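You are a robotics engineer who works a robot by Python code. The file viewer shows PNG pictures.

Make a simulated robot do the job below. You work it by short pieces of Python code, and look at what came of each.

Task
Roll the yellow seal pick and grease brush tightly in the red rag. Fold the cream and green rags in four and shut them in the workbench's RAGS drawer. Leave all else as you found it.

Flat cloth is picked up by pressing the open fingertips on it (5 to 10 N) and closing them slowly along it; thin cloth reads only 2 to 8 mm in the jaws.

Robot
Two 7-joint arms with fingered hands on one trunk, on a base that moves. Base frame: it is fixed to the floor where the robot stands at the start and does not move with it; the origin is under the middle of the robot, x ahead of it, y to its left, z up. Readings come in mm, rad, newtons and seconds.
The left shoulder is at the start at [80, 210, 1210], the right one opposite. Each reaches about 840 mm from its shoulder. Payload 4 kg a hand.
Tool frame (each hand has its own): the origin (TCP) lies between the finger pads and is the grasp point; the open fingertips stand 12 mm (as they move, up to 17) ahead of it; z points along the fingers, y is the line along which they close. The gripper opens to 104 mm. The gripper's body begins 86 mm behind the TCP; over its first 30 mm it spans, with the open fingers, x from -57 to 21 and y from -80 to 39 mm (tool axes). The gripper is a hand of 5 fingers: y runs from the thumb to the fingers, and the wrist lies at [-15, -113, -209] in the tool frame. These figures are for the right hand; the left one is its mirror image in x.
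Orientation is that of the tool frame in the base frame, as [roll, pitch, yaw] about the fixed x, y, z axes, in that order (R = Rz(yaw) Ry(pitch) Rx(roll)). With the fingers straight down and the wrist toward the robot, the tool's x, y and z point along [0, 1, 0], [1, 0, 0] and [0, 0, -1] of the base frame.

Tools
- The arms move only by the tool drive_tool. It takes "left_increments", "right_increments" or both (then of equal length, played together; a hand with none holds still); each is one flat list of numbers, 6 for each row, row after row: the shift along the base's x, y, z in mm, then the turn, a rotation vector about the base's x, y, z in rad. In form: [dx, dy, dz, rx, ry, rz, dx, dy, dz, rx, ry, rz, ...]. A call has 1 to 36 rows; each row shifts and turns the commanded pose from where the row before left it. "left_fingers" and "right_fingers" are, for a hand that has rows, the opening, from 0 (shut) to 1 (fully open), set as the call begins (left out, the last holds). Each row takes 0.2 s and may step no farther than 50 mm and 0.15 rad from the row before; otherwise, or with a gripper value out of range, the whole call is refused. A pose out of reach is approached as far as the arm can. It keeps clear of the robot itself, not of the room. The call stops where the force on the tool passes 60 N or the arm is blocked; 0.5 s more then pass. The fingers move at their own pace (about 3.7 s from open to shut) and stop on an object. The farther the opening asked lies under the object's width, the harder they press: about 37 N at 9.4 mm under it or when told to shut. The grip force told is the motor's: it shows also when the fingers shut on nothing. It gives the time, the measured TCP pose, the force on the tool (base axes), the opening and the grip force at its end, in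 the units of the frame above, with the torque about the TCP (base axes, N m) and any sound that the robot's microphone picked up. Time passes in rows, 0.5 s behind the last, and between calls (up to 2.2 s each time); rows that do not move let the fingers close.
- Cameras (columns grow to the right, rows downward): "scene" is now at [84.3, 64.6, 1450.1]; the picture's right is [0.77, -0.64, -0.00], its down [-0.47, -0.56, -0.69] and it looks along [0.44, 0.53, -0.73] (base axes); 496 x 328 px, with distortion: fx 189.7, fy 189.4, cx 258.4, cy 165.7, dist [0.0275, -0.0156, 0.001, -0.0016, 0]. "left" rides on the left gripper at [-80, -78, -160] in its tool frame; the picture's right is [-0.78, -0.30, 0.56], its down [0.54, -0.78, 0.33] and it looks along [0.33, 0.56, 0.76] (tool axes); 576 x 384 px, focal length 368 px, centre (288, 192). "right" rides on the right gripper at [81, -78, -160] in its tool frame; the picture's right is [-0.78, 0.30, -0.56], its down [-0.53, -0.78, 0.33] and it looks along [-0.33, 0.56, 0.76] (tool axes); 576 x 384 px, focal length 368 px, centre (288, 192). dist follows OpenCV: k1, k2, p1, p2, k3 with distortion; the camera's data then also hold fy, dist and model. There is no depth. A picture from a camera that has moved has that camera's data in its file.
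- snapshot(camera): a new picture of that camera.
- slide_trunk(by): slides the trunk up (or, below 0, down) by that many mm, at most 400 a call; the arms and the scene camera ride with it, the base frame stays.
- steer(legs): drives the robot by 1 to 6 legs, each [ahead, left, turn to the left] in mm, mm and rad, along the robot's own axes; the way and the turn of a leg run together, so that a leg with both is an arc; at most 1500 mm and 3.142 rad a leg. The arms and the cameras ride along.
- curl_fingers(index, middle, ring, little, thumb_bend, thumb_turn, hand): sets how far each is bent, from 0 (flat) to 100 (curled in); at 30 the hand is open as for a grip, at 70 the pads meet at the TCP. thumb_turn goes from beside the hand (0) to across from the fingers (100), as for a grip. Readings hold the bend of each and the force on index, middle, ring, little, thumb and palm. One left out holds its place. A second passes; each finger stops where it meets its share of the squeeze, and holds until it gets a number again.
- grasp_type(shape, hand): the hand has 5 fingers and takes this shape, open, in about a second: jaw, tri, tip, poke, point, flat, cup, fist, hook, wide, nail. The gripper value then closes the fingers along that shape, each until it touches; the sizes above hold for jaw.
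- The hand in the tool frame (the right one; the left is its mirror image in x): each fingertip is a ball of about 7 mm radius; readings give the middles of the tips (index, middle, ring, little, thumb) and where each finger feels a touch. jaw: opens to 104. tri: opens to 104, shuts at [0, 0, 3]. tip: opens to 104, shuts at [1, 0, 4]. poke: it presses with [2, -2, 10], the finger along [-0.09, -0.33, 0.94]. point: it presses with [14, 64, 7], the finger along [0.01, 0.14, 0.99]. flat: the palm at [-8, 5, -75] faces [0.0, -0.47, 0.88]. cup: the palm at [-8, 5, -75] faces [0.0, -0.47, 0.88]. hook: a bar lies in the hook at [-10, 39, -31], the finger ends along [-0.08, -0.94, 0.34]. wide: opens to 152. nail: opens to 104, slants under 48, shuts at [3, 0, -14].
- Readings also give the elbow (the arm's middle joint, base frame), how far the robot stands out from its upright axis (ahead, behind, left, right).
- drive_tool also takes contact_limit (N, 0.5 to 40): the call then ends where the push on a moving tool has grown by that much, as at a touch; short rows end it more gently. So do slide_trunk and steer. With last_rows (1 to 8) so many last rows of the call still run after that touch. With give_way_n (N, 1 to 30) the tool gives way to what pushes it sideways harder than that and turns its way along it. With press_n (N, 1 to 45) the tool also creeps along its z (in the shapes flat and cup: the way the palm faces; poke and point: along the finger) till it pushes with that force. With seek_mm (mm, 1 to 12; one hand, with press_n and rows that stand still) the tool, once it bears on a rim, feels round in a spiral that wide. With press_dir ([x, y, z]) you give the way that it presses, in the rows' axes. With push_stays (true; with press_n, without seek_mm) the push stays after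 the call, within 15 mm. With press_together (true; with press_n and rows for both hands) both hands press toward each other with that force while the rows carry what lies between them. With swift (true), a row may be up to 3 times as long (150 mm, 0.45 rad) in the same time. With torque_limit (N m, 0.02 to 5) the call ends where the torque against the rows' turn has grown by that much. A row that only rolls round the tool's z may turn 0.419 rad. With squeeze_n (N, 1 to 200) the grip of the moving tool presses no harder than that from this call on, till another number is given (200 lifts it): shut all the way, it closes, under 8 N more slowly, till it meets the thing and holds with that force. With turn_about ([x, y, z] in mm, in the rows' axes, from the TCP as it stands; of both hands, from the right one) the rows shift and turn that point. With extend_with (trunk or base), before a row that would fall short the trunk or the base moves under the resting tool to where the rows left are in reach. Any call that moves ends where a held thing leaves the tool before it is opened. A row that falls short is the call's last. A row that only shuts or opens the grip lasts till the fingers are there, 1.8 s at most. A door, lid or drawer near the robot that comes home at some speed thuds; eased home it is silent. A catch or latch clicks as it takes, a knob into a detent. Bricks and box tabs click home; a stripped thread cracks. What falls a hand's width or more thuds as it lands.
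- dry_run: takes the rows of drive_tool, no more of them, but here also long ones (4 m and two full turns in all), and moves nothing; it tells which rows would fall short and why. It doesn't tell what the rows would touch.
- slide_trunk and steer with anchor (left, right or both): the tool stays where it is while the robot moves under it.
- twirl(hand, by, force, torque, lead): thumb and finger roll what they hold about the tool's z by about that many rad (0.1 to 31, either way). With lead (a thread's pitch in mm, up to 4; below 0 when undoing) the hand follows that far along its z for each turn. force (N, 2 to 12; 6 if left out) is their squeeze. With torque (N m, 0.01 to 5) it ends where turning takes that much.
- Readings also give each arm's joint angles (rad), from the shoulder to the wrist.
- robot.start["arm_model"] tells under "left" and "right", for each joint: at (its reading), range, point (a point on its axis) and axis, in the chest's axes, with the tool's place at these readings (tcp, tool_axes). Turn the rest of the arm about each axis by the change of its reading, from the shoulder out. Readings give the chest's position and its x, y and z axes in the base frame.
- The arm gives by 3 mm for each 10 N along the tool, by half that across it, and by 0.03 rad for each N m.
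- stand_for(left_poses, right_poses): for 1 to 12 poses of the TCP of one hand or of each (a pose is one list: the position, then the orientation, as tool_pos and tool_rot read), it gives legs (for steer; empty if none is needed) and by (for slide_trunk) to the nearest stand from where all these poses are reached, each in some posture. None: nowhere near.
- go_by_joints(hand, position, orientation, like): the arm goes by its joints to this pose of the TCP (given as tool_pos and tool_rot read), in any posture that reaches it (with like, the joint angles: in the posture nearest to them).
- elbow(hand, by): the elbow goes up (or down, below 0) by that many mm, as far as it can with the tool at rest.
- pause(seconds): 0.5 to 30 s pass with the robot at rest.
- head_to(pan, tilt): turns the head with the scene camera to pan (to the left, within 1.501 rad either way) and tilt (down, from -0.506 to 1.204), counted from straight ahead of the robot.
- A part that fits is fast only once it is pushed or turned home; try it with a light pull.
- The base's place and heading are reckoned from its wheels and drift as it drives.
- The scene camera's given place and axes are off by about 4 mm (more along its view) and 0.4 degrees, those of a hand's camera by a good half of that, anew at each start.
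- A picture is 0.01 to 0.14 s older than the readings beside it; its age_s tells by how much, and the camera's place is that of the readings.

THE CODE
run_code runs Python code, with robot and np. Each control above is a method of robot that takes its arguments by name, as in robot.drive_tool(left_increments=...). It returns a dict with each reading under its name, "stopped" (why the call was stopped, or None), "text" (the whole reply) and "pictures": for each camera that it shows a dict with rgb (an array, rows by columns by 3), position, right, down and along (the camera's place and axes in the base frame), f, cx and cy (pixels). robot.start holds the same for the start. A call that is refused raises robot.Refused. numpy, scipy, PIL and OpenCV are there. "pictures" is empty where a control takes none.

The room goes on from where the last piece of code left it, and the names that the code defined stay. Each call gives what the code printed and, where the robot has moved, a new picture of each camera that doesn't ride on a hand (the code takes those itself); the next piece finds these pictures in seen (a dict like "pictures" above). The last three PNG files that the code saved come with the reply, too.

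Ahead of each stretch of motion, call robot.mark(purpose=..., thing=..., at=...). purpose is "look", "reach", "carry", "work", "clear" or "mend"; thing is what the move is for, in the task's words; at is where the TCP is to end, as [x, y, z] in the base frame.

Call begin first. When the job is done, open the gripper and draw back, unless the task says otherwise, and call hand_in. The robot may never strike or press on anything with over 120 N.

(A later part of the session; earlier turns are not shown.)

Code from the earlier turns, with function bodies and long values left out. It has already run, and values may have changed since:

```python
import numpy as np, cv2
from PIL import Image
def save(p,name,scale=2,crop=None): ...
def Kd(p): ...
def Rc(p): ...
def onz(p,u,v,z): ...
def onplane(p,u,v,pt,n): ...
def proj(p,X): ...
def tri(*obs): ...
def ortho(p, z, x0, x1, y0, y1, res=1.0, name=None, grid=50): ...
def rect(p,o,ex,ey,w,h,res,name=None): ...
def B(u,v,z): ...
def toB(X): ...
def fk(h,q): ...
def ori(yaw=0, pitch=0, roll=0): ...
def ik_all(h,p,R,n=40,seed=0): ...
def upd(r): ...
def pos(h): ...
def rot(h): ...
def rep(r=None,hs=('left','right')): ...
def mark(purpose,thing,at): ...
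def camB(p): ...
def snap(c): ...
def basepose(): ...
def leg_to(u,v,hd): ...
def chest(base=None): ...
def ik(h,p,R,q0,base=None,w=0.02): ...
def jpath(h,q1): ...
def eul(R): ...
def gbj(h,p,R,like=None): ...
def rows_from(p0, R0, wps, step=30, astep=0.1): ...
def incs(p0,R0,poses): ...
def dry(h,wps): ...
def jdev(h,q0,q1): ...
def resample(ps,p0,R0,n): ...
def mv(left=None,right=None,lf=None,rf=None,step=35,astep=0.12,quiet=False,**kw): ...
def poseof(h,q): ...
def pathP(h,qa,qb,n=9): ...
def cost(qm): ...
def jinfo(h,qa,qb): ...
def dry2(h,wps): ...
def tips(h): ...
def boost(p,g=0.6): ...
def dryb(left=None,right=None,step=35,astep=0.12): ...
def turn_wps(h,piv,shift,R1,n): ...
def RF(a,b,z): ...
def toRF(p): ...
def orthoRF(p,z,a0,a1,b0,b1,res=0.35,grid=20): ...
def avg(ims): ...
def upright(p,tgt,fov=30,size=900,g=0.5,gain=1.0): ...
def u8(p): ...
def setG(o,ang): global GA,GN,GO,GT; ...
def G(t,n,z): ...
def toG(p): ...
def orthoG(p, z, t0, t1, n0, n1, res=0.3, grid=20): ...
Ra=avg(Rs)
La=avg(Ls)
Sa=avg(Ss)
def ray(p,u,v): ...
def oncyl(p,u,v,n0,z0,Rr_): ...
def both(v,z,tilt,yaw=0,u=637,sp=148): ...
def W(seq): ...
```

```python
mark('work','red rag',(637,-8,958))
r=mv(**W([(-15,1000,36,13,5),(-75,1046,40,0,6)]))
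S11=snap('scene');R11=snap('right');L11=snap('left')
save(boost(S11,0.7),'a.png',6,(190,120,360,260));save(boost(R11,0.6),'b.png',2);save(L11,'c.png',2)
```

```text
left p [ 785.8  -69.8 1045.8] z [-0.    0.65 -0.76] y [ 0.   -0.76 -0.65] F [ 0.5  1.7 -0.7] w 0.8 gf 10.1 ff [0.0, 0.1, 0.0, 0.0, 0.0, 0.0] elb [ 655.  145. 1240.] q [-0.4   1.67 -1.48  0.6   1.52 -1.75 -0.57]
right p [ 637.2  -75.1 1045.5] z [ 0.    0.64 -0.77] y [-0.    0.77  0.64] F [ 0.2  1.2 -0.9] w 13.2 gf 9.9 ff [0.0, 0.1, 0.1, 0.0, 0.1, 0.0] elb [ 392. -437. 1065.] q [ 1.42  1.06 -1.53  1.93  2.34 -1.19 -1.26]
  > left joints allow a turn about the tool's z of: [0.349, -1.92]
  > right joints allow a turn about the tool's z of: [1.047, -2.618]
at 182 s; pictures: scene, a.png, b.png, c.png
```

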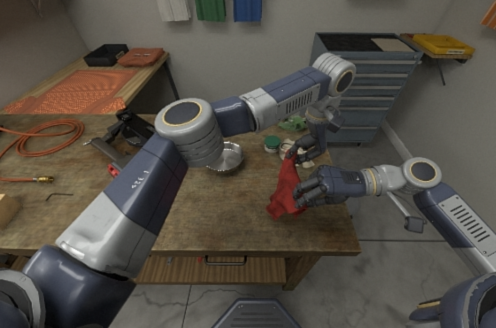

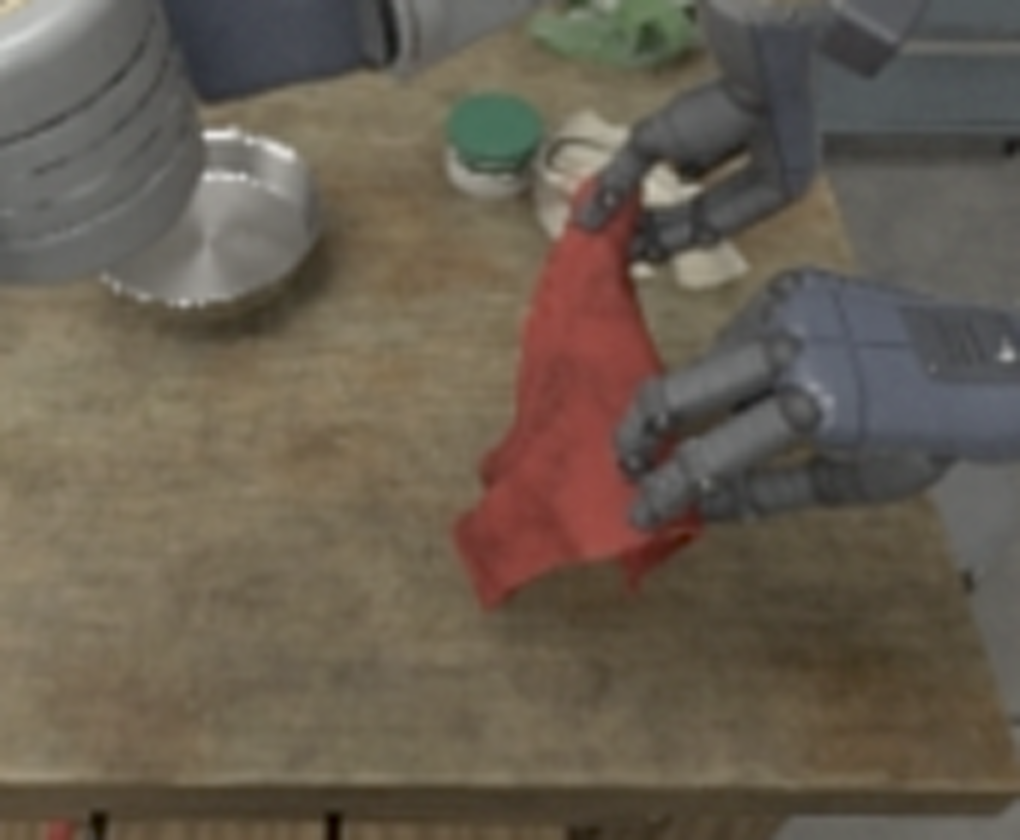

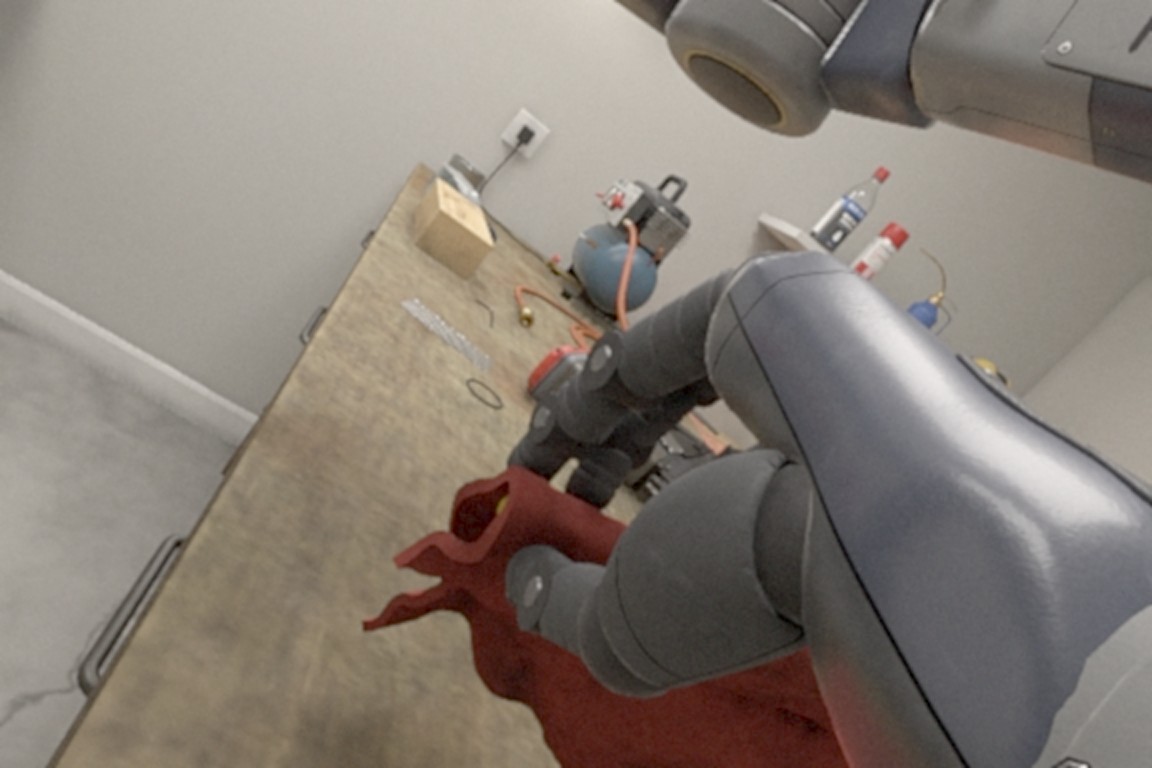

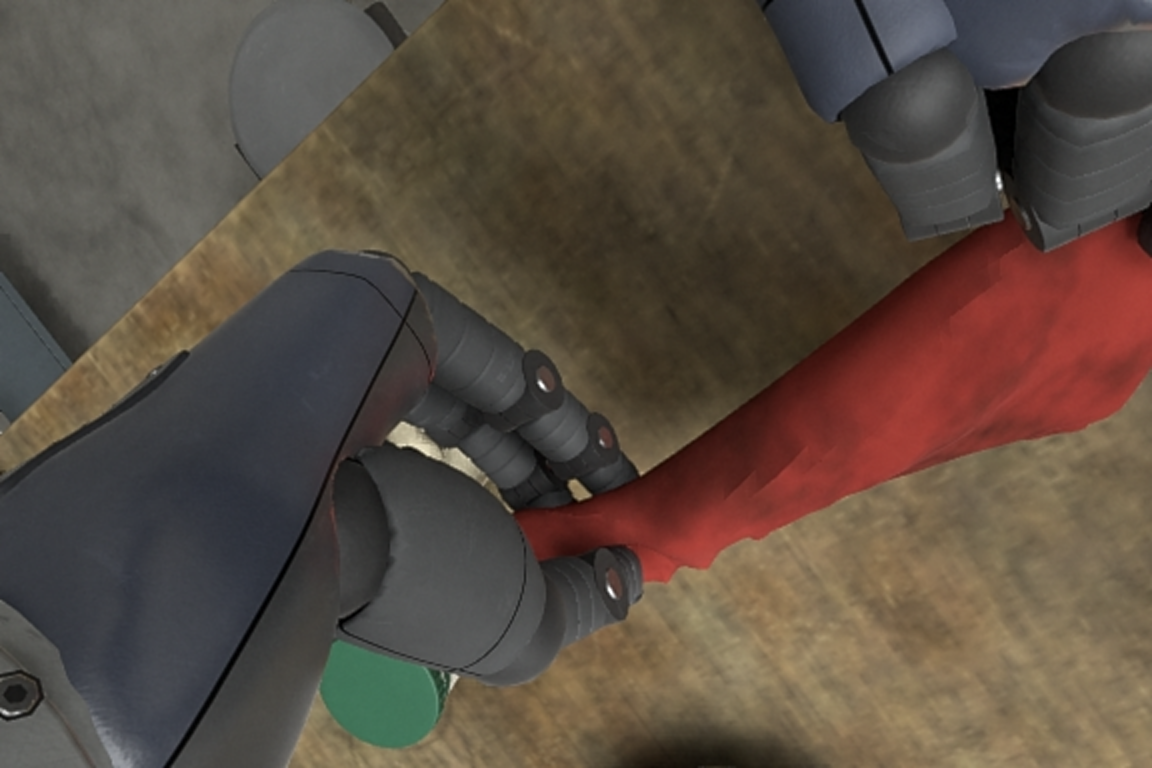

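```python
print('tail near corner',tri((S11,190+490/6,120+608/6),(R11,365/2,627/2)))
print('stub corner',tri((S11,190+636/6,120+595/6),(R11,397/2,562/2)))
for x,y in ((440,608),(470,625),(475,665),(495,695),(530,705),(555,765)):
    o,d=ray(R11,x/2,y/2); print((x,y),[ (o+d*(v-o[1])/d[1]).round(0) for v in (-70,-50,-30)])
for x,y in ((455,530),(482,465),(520,400)):
    o,d=ray(S11,190+x/6,120+y/6); print((x,y),[ (o+d*(z-o[2])/d[2]).round(0) for z in (915,940,980)])
Image.fromarray(upright(R11,(660,-60,990),60,900,0.55,1.2)).save('a.png')
```

```text
tail near corner (array([641.2,  -3.7, 934.3]), [2.4, 2.4])
stub corner (array([ 616.1,  -59.8, 1002.3]), [2.1, 2.1])
(440, 608) [array([ 629.,  -70., 1002.]), array([638., -50., 988.]), array([646., -30., 974.])]
(470, 625) [array([ 639.,  -70., 1001.]), array([649., -50., 987.]), array([659., -30., 974.])]
(475, 665) [array([649., -70., 990.]), array([660., -50., 975.]), array([671., -30., 960.])]
(495, 695) [array([661., -70., 984.]), array([673., -50., 968.]), array([686., -30., 952.])]
(530, 705) [array([672., -70., 986.]), array([686., -50., 971.]), array([700., -30., 955.])]
(555, 765) [array([694., -70., 971.]), array([711., -50., 953.]), array([727., -30., 935.])]
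(455, 530) [array([695.,  11., 915.]), array([682.,  12., 940.]), array([660.,  14., 980.])]
(482, 465) [array([734.,  -4., 915.]), array([719.,  -3., 940.]), array([694.,   0., 980.])]
(520, 400) [array([777., -28., 915.]), array([760., -25., 940.]), array([732., -20., 980.])]
at 182 s; pictures: a.png
```

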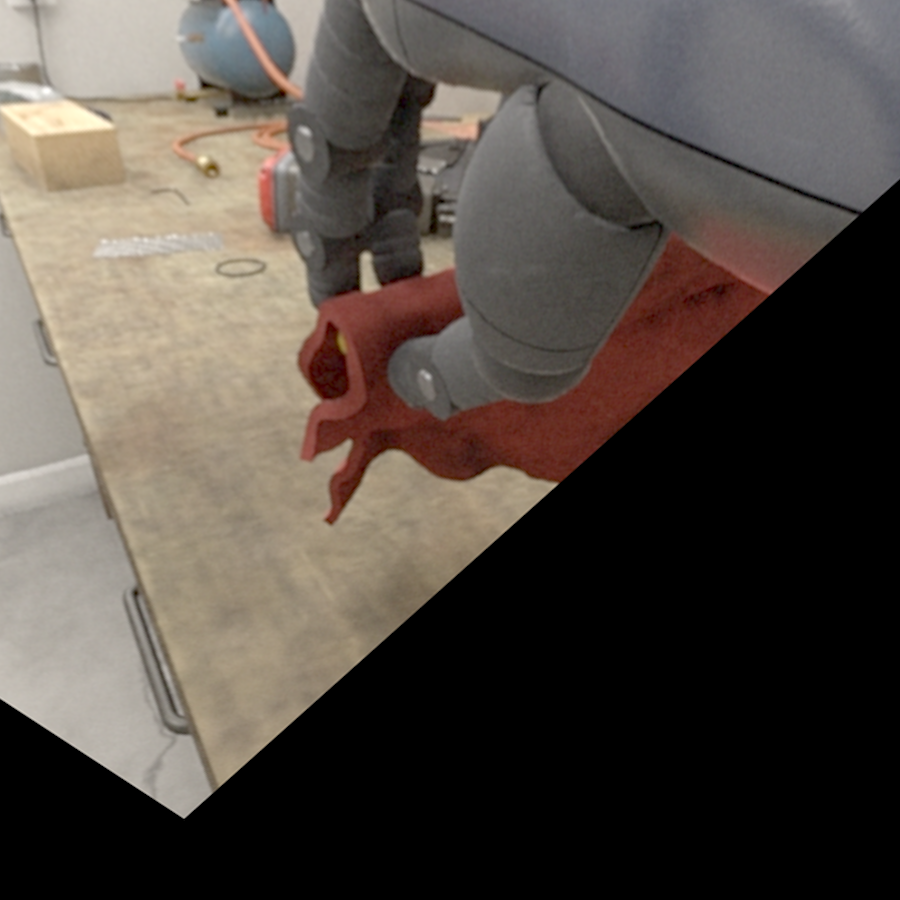

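```python
mark('work','red rag',(637,-85,1048))
r=mv(**W([(-85,1048,5,0,637,150,6)]))
S11=snap('scene');R11=snap('right');L11=snap('left')
save(boost(S11,0.7),'a.png',6,(190,120,360,260));save(boost(R11,0.6),'b.png',2);save(L11,'c.png',2)
```

```text
left p [ 786.3  -79.3 1047.2] z [ 0.    0.09 -1.  ] y [-0.   -1.   -0.09] F [-2.   1.1  0.2] w 0.8 gf 10.1 ff [0.0, 0.0, 0.0, 0.1, 0.0, 0.0] elb [ 672.  278. 1189.] q [ 0.05  1.52 -1.26  1.13  1.66 -1.33 -0.52]
right p [ 636.6  -83.5 1048.8] z [ 0.    0.09 -1.  ] y [0.   1.   0.09] F [ 2.  -0.2  1.1] w 12.6 gf 9.9 ff [0.0, 0.1, 0.0, 0.1, 0.0, 0.0] elb [ 476. -459. 1218.] q [ 1.16  1.6  -1.44  2.04  2.15 -1.12 -0.77]
  > left joints allow a turn about the tool's z of: [1.047, -1.92]
  > right joints allow a turn about the tool's z of: [0.349, -2.793]
at 185 s; pictures: scene, a.png, b.png, c.png
```

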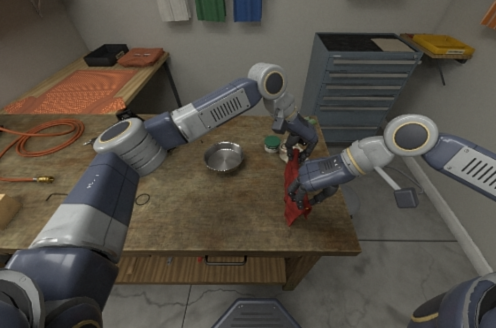

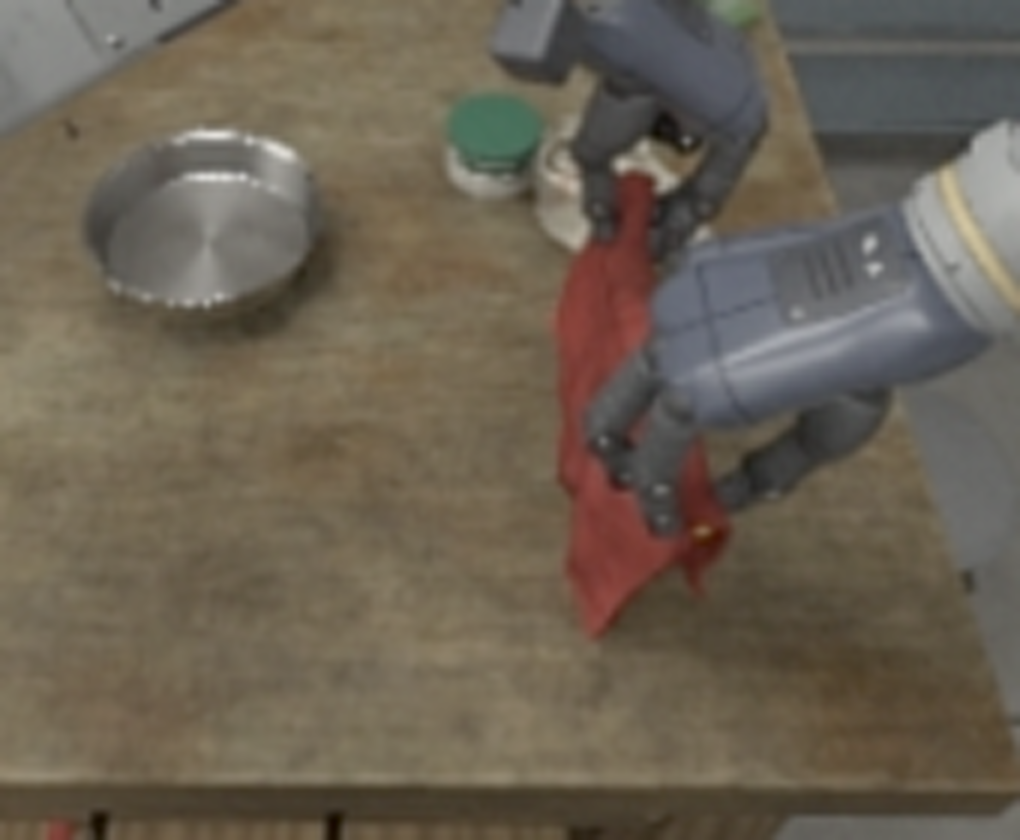

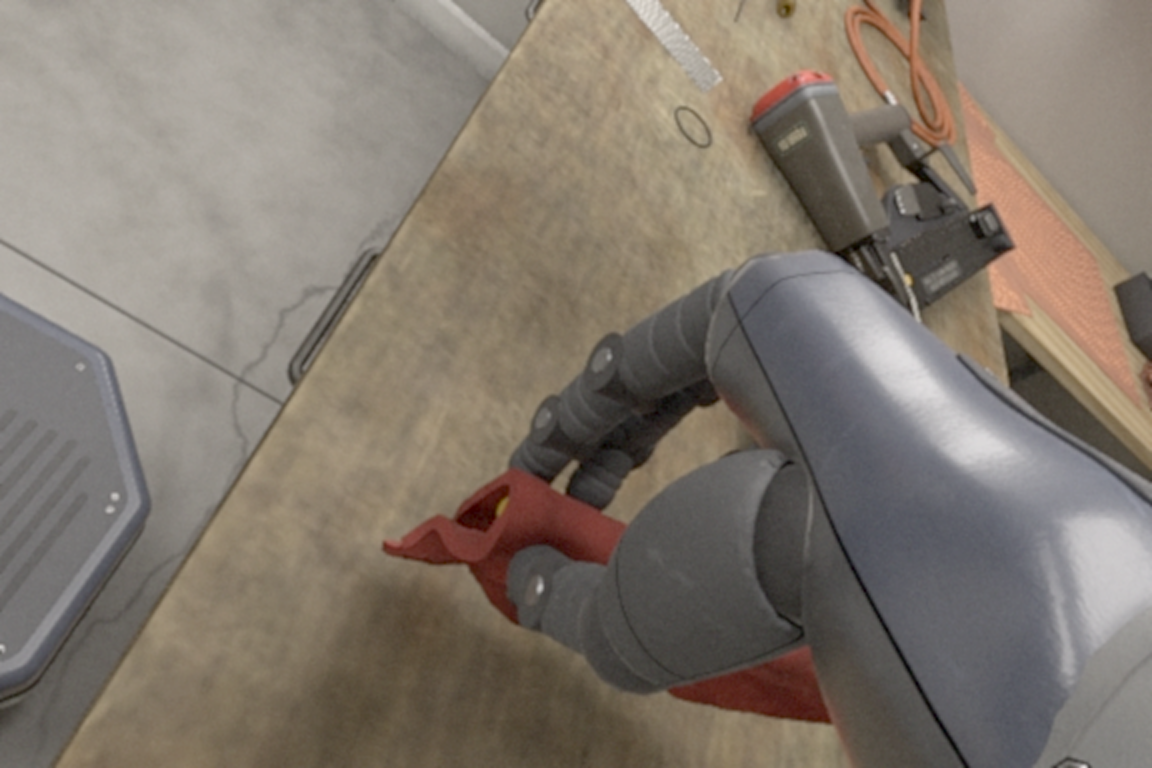

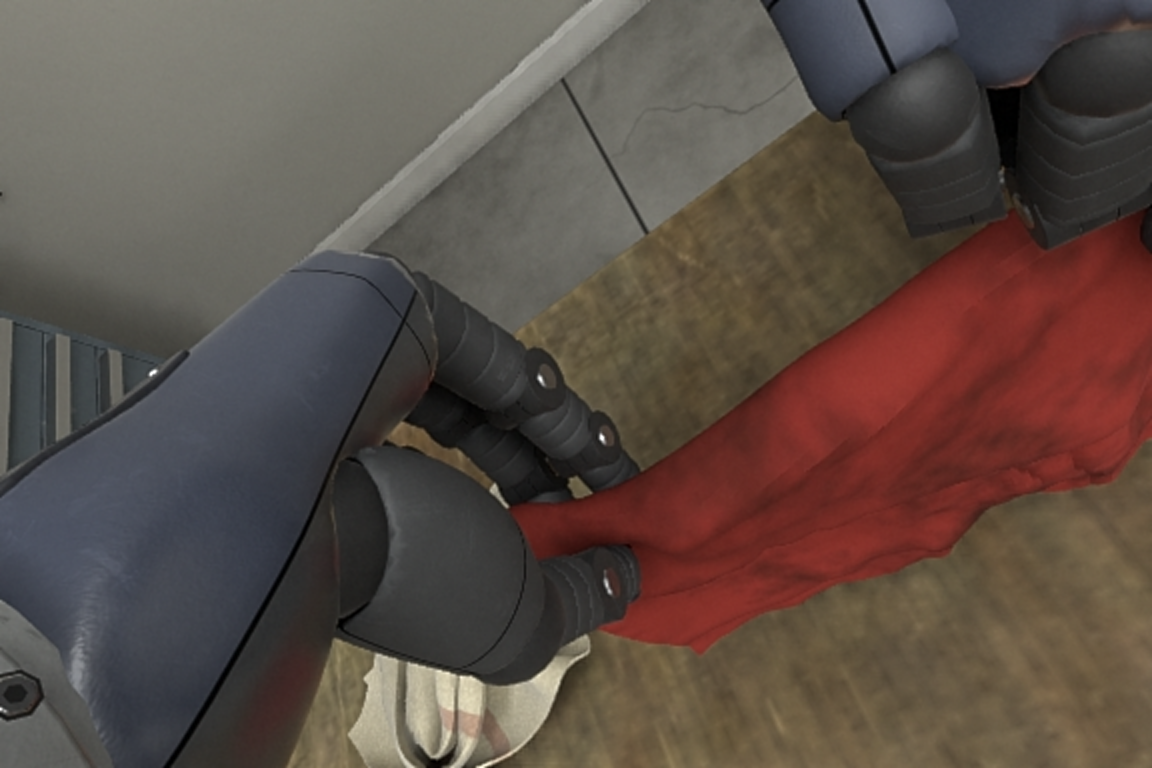

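```python
print('tail near corner',tri((S11,190+595/6,120+637/6),(R11,388/2,545/2)))
mark('work','red rag',(637,12,962))
r=mv(**W([(-50,1026,3,0,637,150,4),(-15,998,8,0,637,150,4),(8,975,22,0,637,150,3),(12,962,38,0,637,150,3)]))
S12=snap('scene');R12=snap('right');L12=snap('left')
save(boost(S12,0.7),'a.png',6,(190,120,360,260));Image.fromarray(upright(R12,(650,5,935),55,900,0.55,1.3)).save('b.png');save(L12,'c.png',2)
```

```text
tail near corner (array([634.8, -55.5, 916.5]), [2.5, 2.5])
left p [787.3  16.8 961.3] z [-0.01  0.62 -0.79] y [ 0.01 -0.79 -0.62] F [ 1.5  1.6 -0.5] w 0.8 gf 10.1 ff [0.1, 0.0, 0.0, 0.0, 0.0, 0.1] elb [ 674.  252. 1194.] q [-0.04  1.52 -1.53  1.03  1.49 -1.59 -0.49]
right p [637.2  11.7 961.6] z [-0.    0.61 -0.79] y [0.   0.79 0.61] F [1.4 0.1 1.1] w 12.8 gf 9.9 ff [0.0, 0.0, 0.0, 0.1, 0.0, 0.1] elb [ 435. -415. 1041.] q [ 1.24  0.95 -1.79  1.9   2.12 -0.88 -1.31]
  > left joints allow a turn about the tool's z of: [0.873, -1.92]
  > right joints allow a turn about the tool's z of: [0.698, -2.793]
at 188 s; pictures: scene, a.png, b.png, c.png
```

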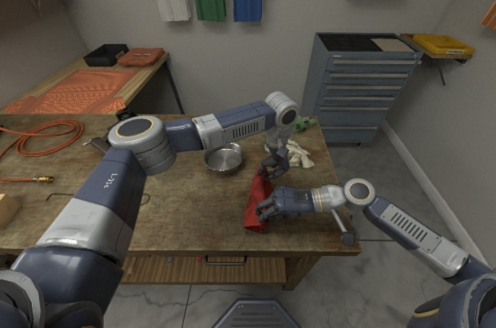

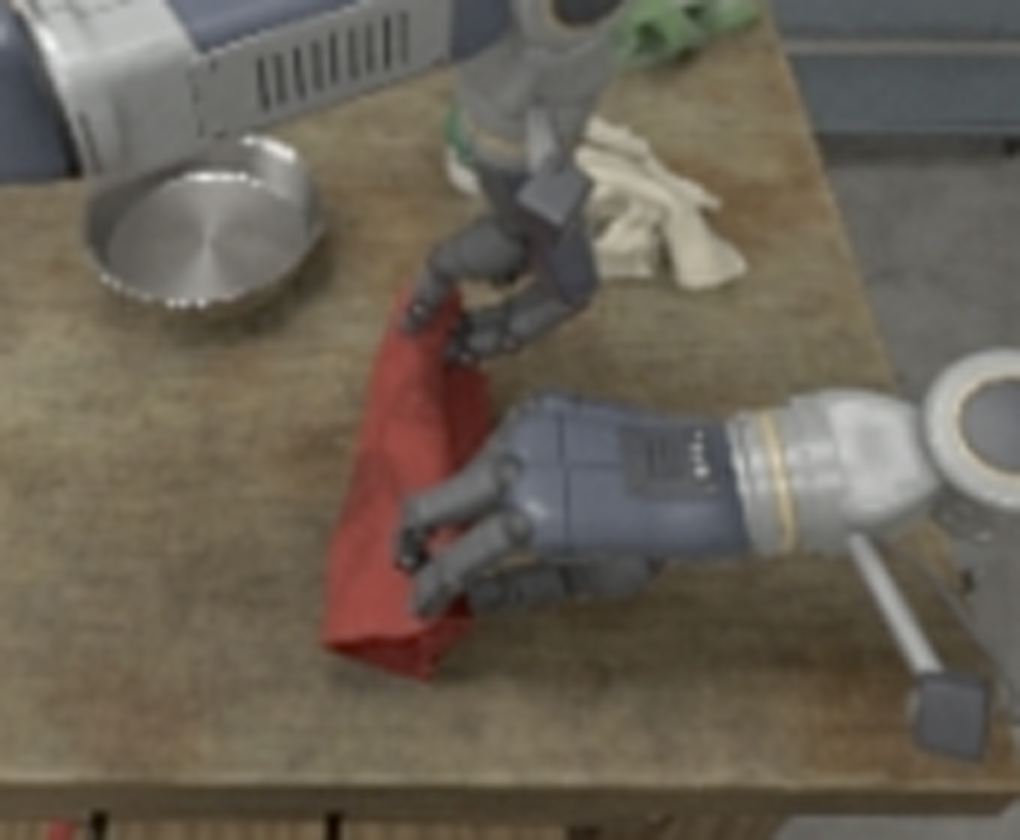

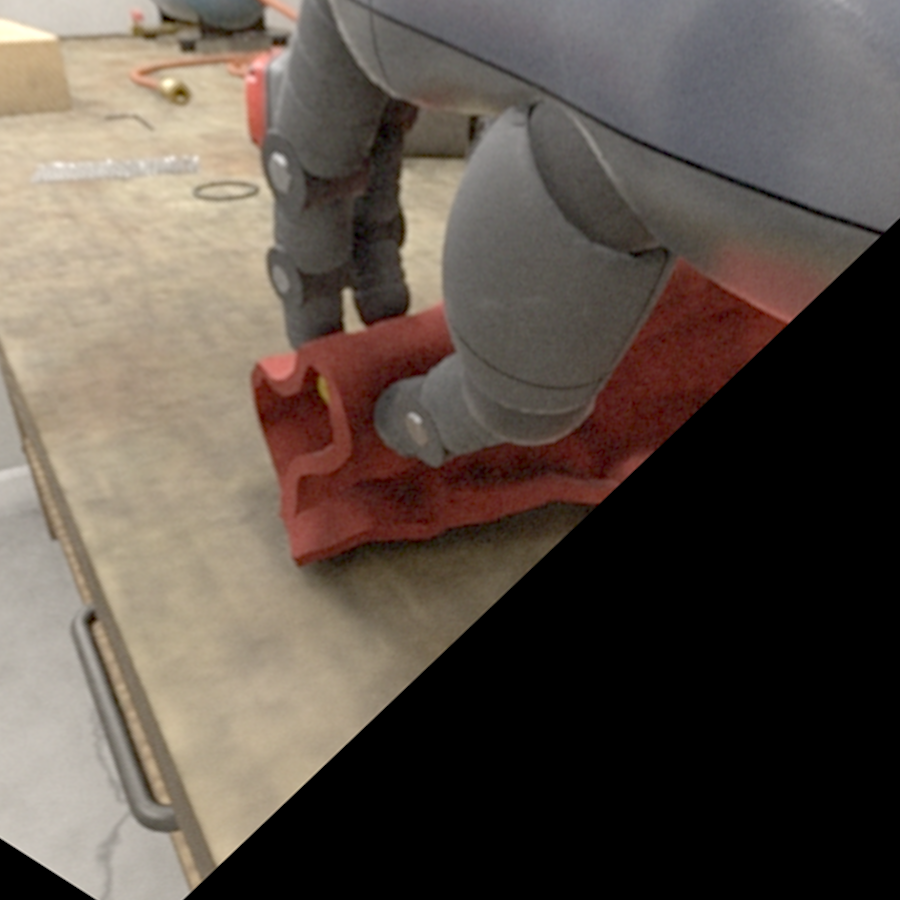

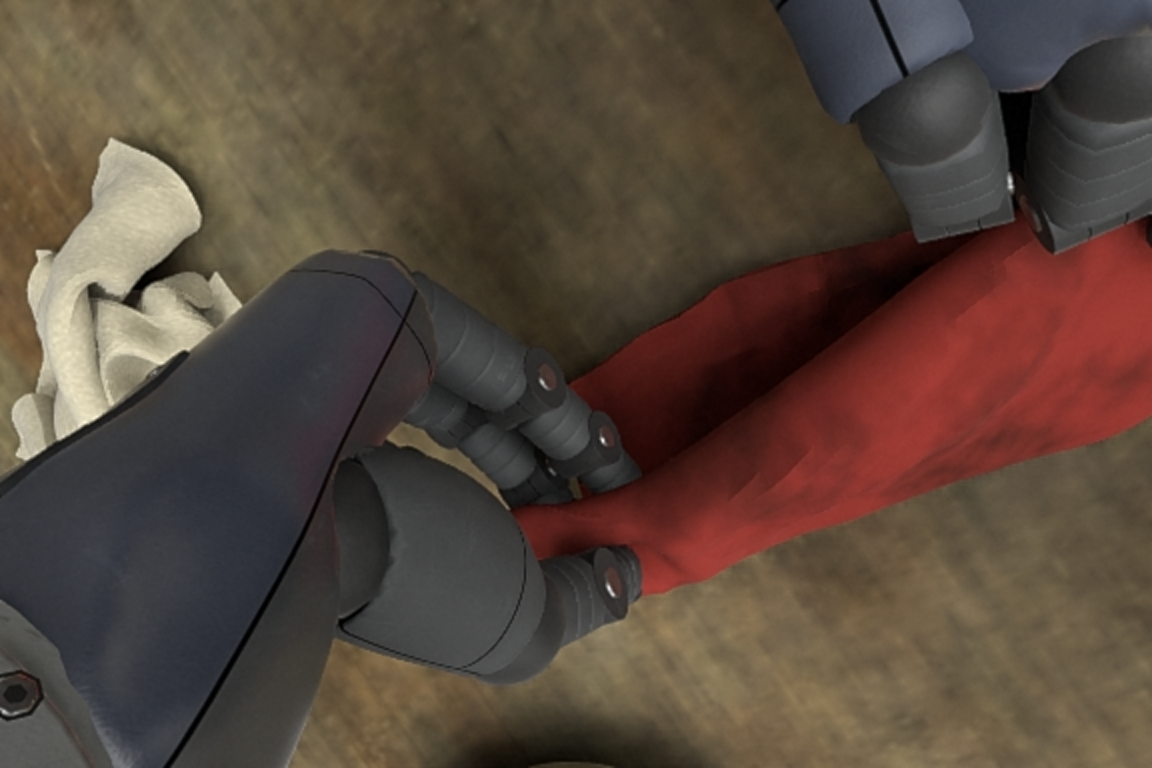

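```python
Ra=avg([snap('right') for _ in range(4)]); Sa=avg([snap('scene') for _ in range(5)])
save(boost(u8(Ra),0.5),'a.png',7,(170,210,330,340))
save(boost(u8(Sa),0.55),'b.png',16,(232,195,285,245))
Image.fromarray(ortho(L12,904,620,840,-70,80,0.25,None,20)).save('c.png')
```

```text
at 188 s; pictures: a.png, b.png, c.png
```

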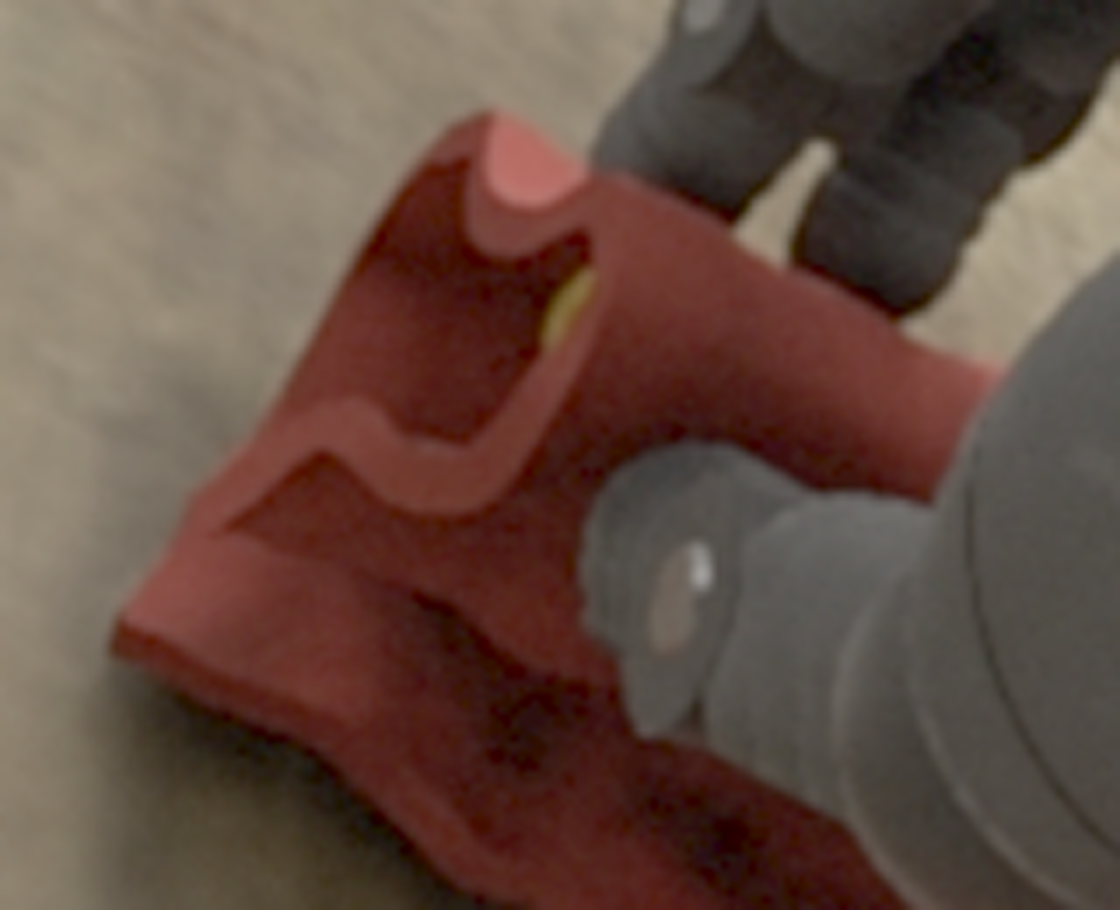

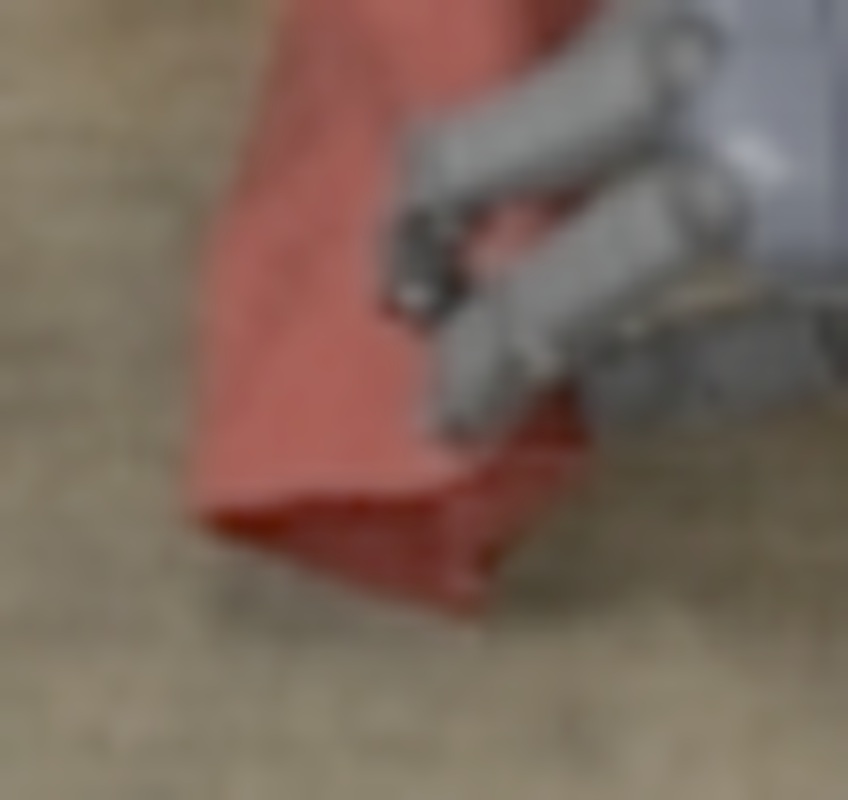

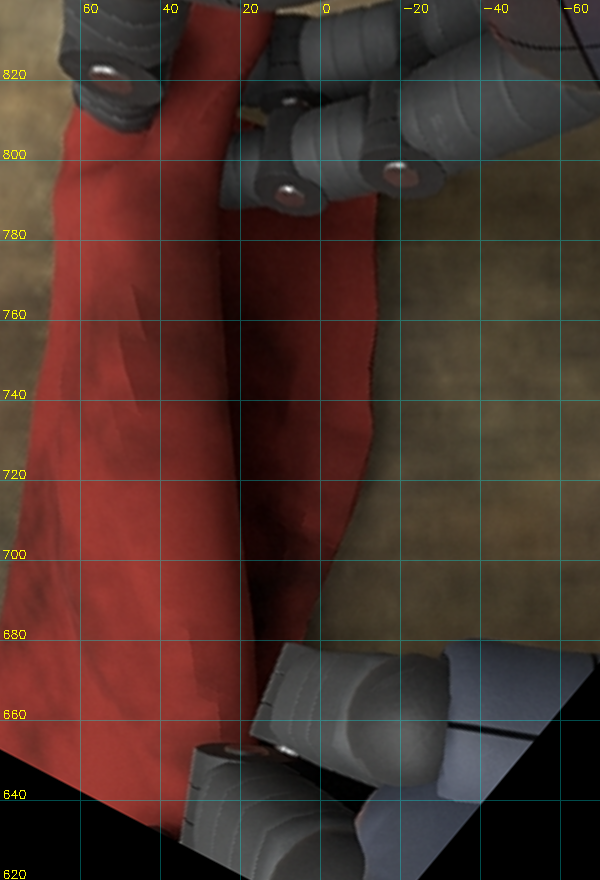

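```python
mark('work','red rag',(637,1,927))
r=mv(**W([(3,947,40,0,637,150,3),(0,935,40,0,637,150,3),(1,927,40,0,637,150,2)]))
Ra=avg([snap('right') for _ in range(4)]); Sa=avg([snap('scene') for _ in range(5)]); L12=snap('left')
print(tips('right').round(0)[[0,1,4]],tips('left').round(0)[[0,1,4]])
Image.fromarray(upright(Ra,(640,10,920),40,900,0.5,1.4)).save('a.png')
save(boost(u8(Sa),0.55),'b.png',10,(215,160,305,250))
Image.fromarray(ortho(L12,904,620,840,-70,80,0.25,None,20)).save('c.png')
```

```text
left p [787.1   6.8 925.6] z [ 0.    0.64 -0.77] y [-0.01 -0.77 -0.64] F [ 0.   2.7 -0.5] w 0.8 gf 9.7 ff [0.0, 0.0, 0.1, 0.0, 0.1, 0.1] elb [ 672.  232. 1181.] q [-0.11  1.47 -1.59  0.96  1.48 -1.54 -0.51]
right p [637.7   1.4 927. ] z [ 0.    0.65 -0.76] y [-0.    0.76  0.65] F [0.9 0.5 0.7] w 11.6 gf 9.9 ff [0.1, 0.0, 0.0, 0.1, 0.0, 0.1] elb [ 412. -403. 1019.] q [ 1.32  0.85 -1.86  1.8   2.15 -0.96 -1.49]
  > left joints allow a turn about the tool's z of: [0.698, -1.92]
  > right joints allow a turn about the tool's z of: [1.571, -2.618]
[[628.  15. 931.]
 [646.  13. 935.]
 [640.  -7. 915.]] [[778.   4. 918.]
 [797.   9. 920.]
 [788.  19. 932.]]
at 191 s; pictures: scene, a.png, b.png, c.png
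```

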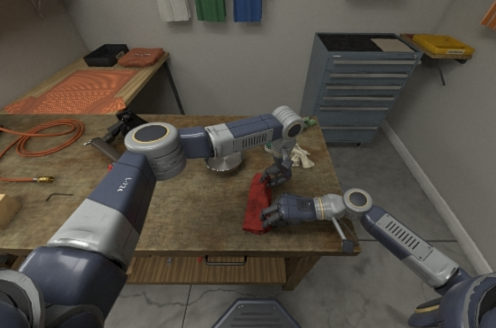

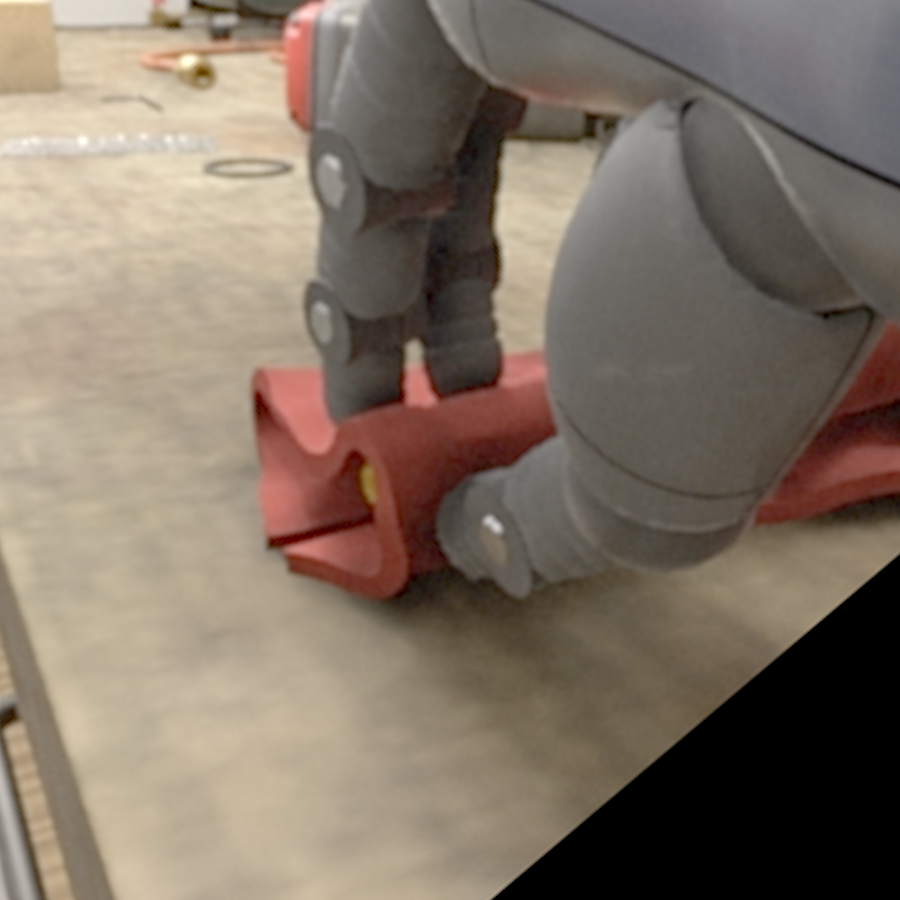

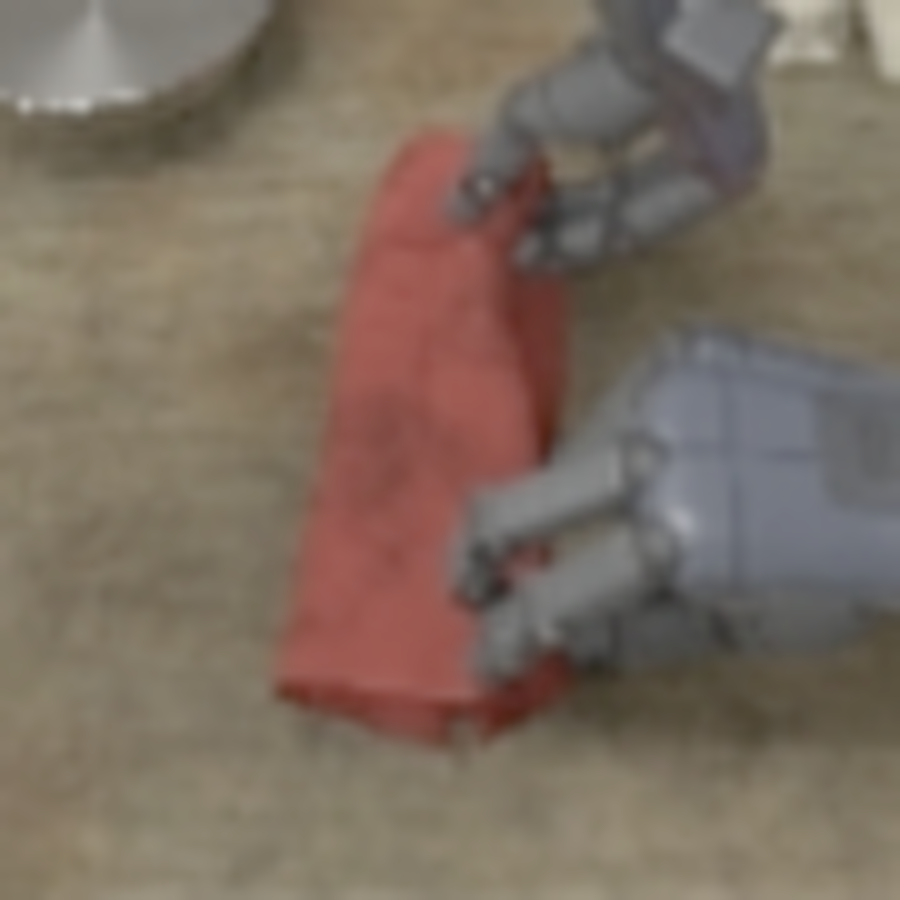

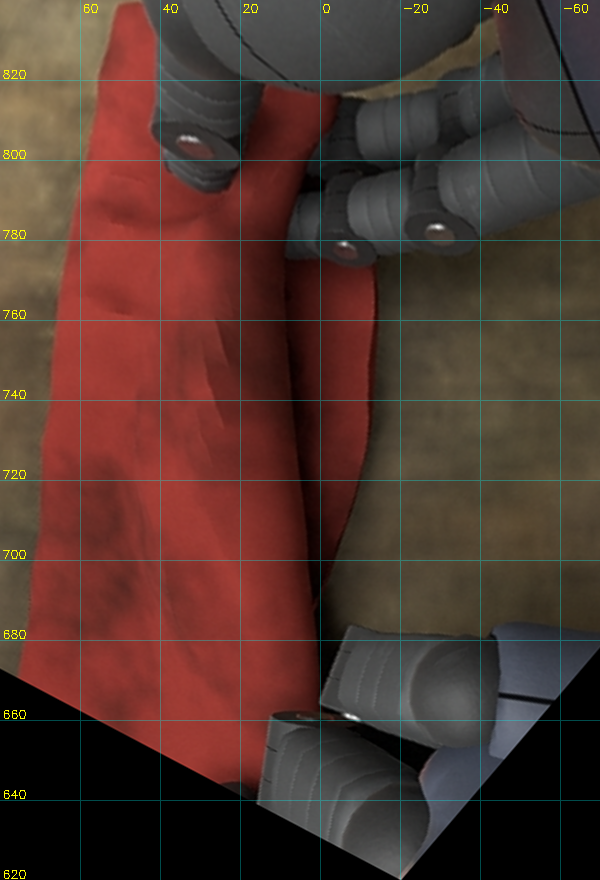

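```python
Ra=avg([snap('right') for _ in range(10)])
Image.fromarray(upright(Ra,(622,14,910),16,1000,0.55,2.0)).save('a.png')
save(boost(u8(Ra),0.5),'b.png',10,(170,210,290,320))
Image.fromarray(upright(Ra,(720,0,908),24,900,0.55,2.0)).save('c.png')
```

```text
at 191 s; pictures: a.png, b.png, c.png
```

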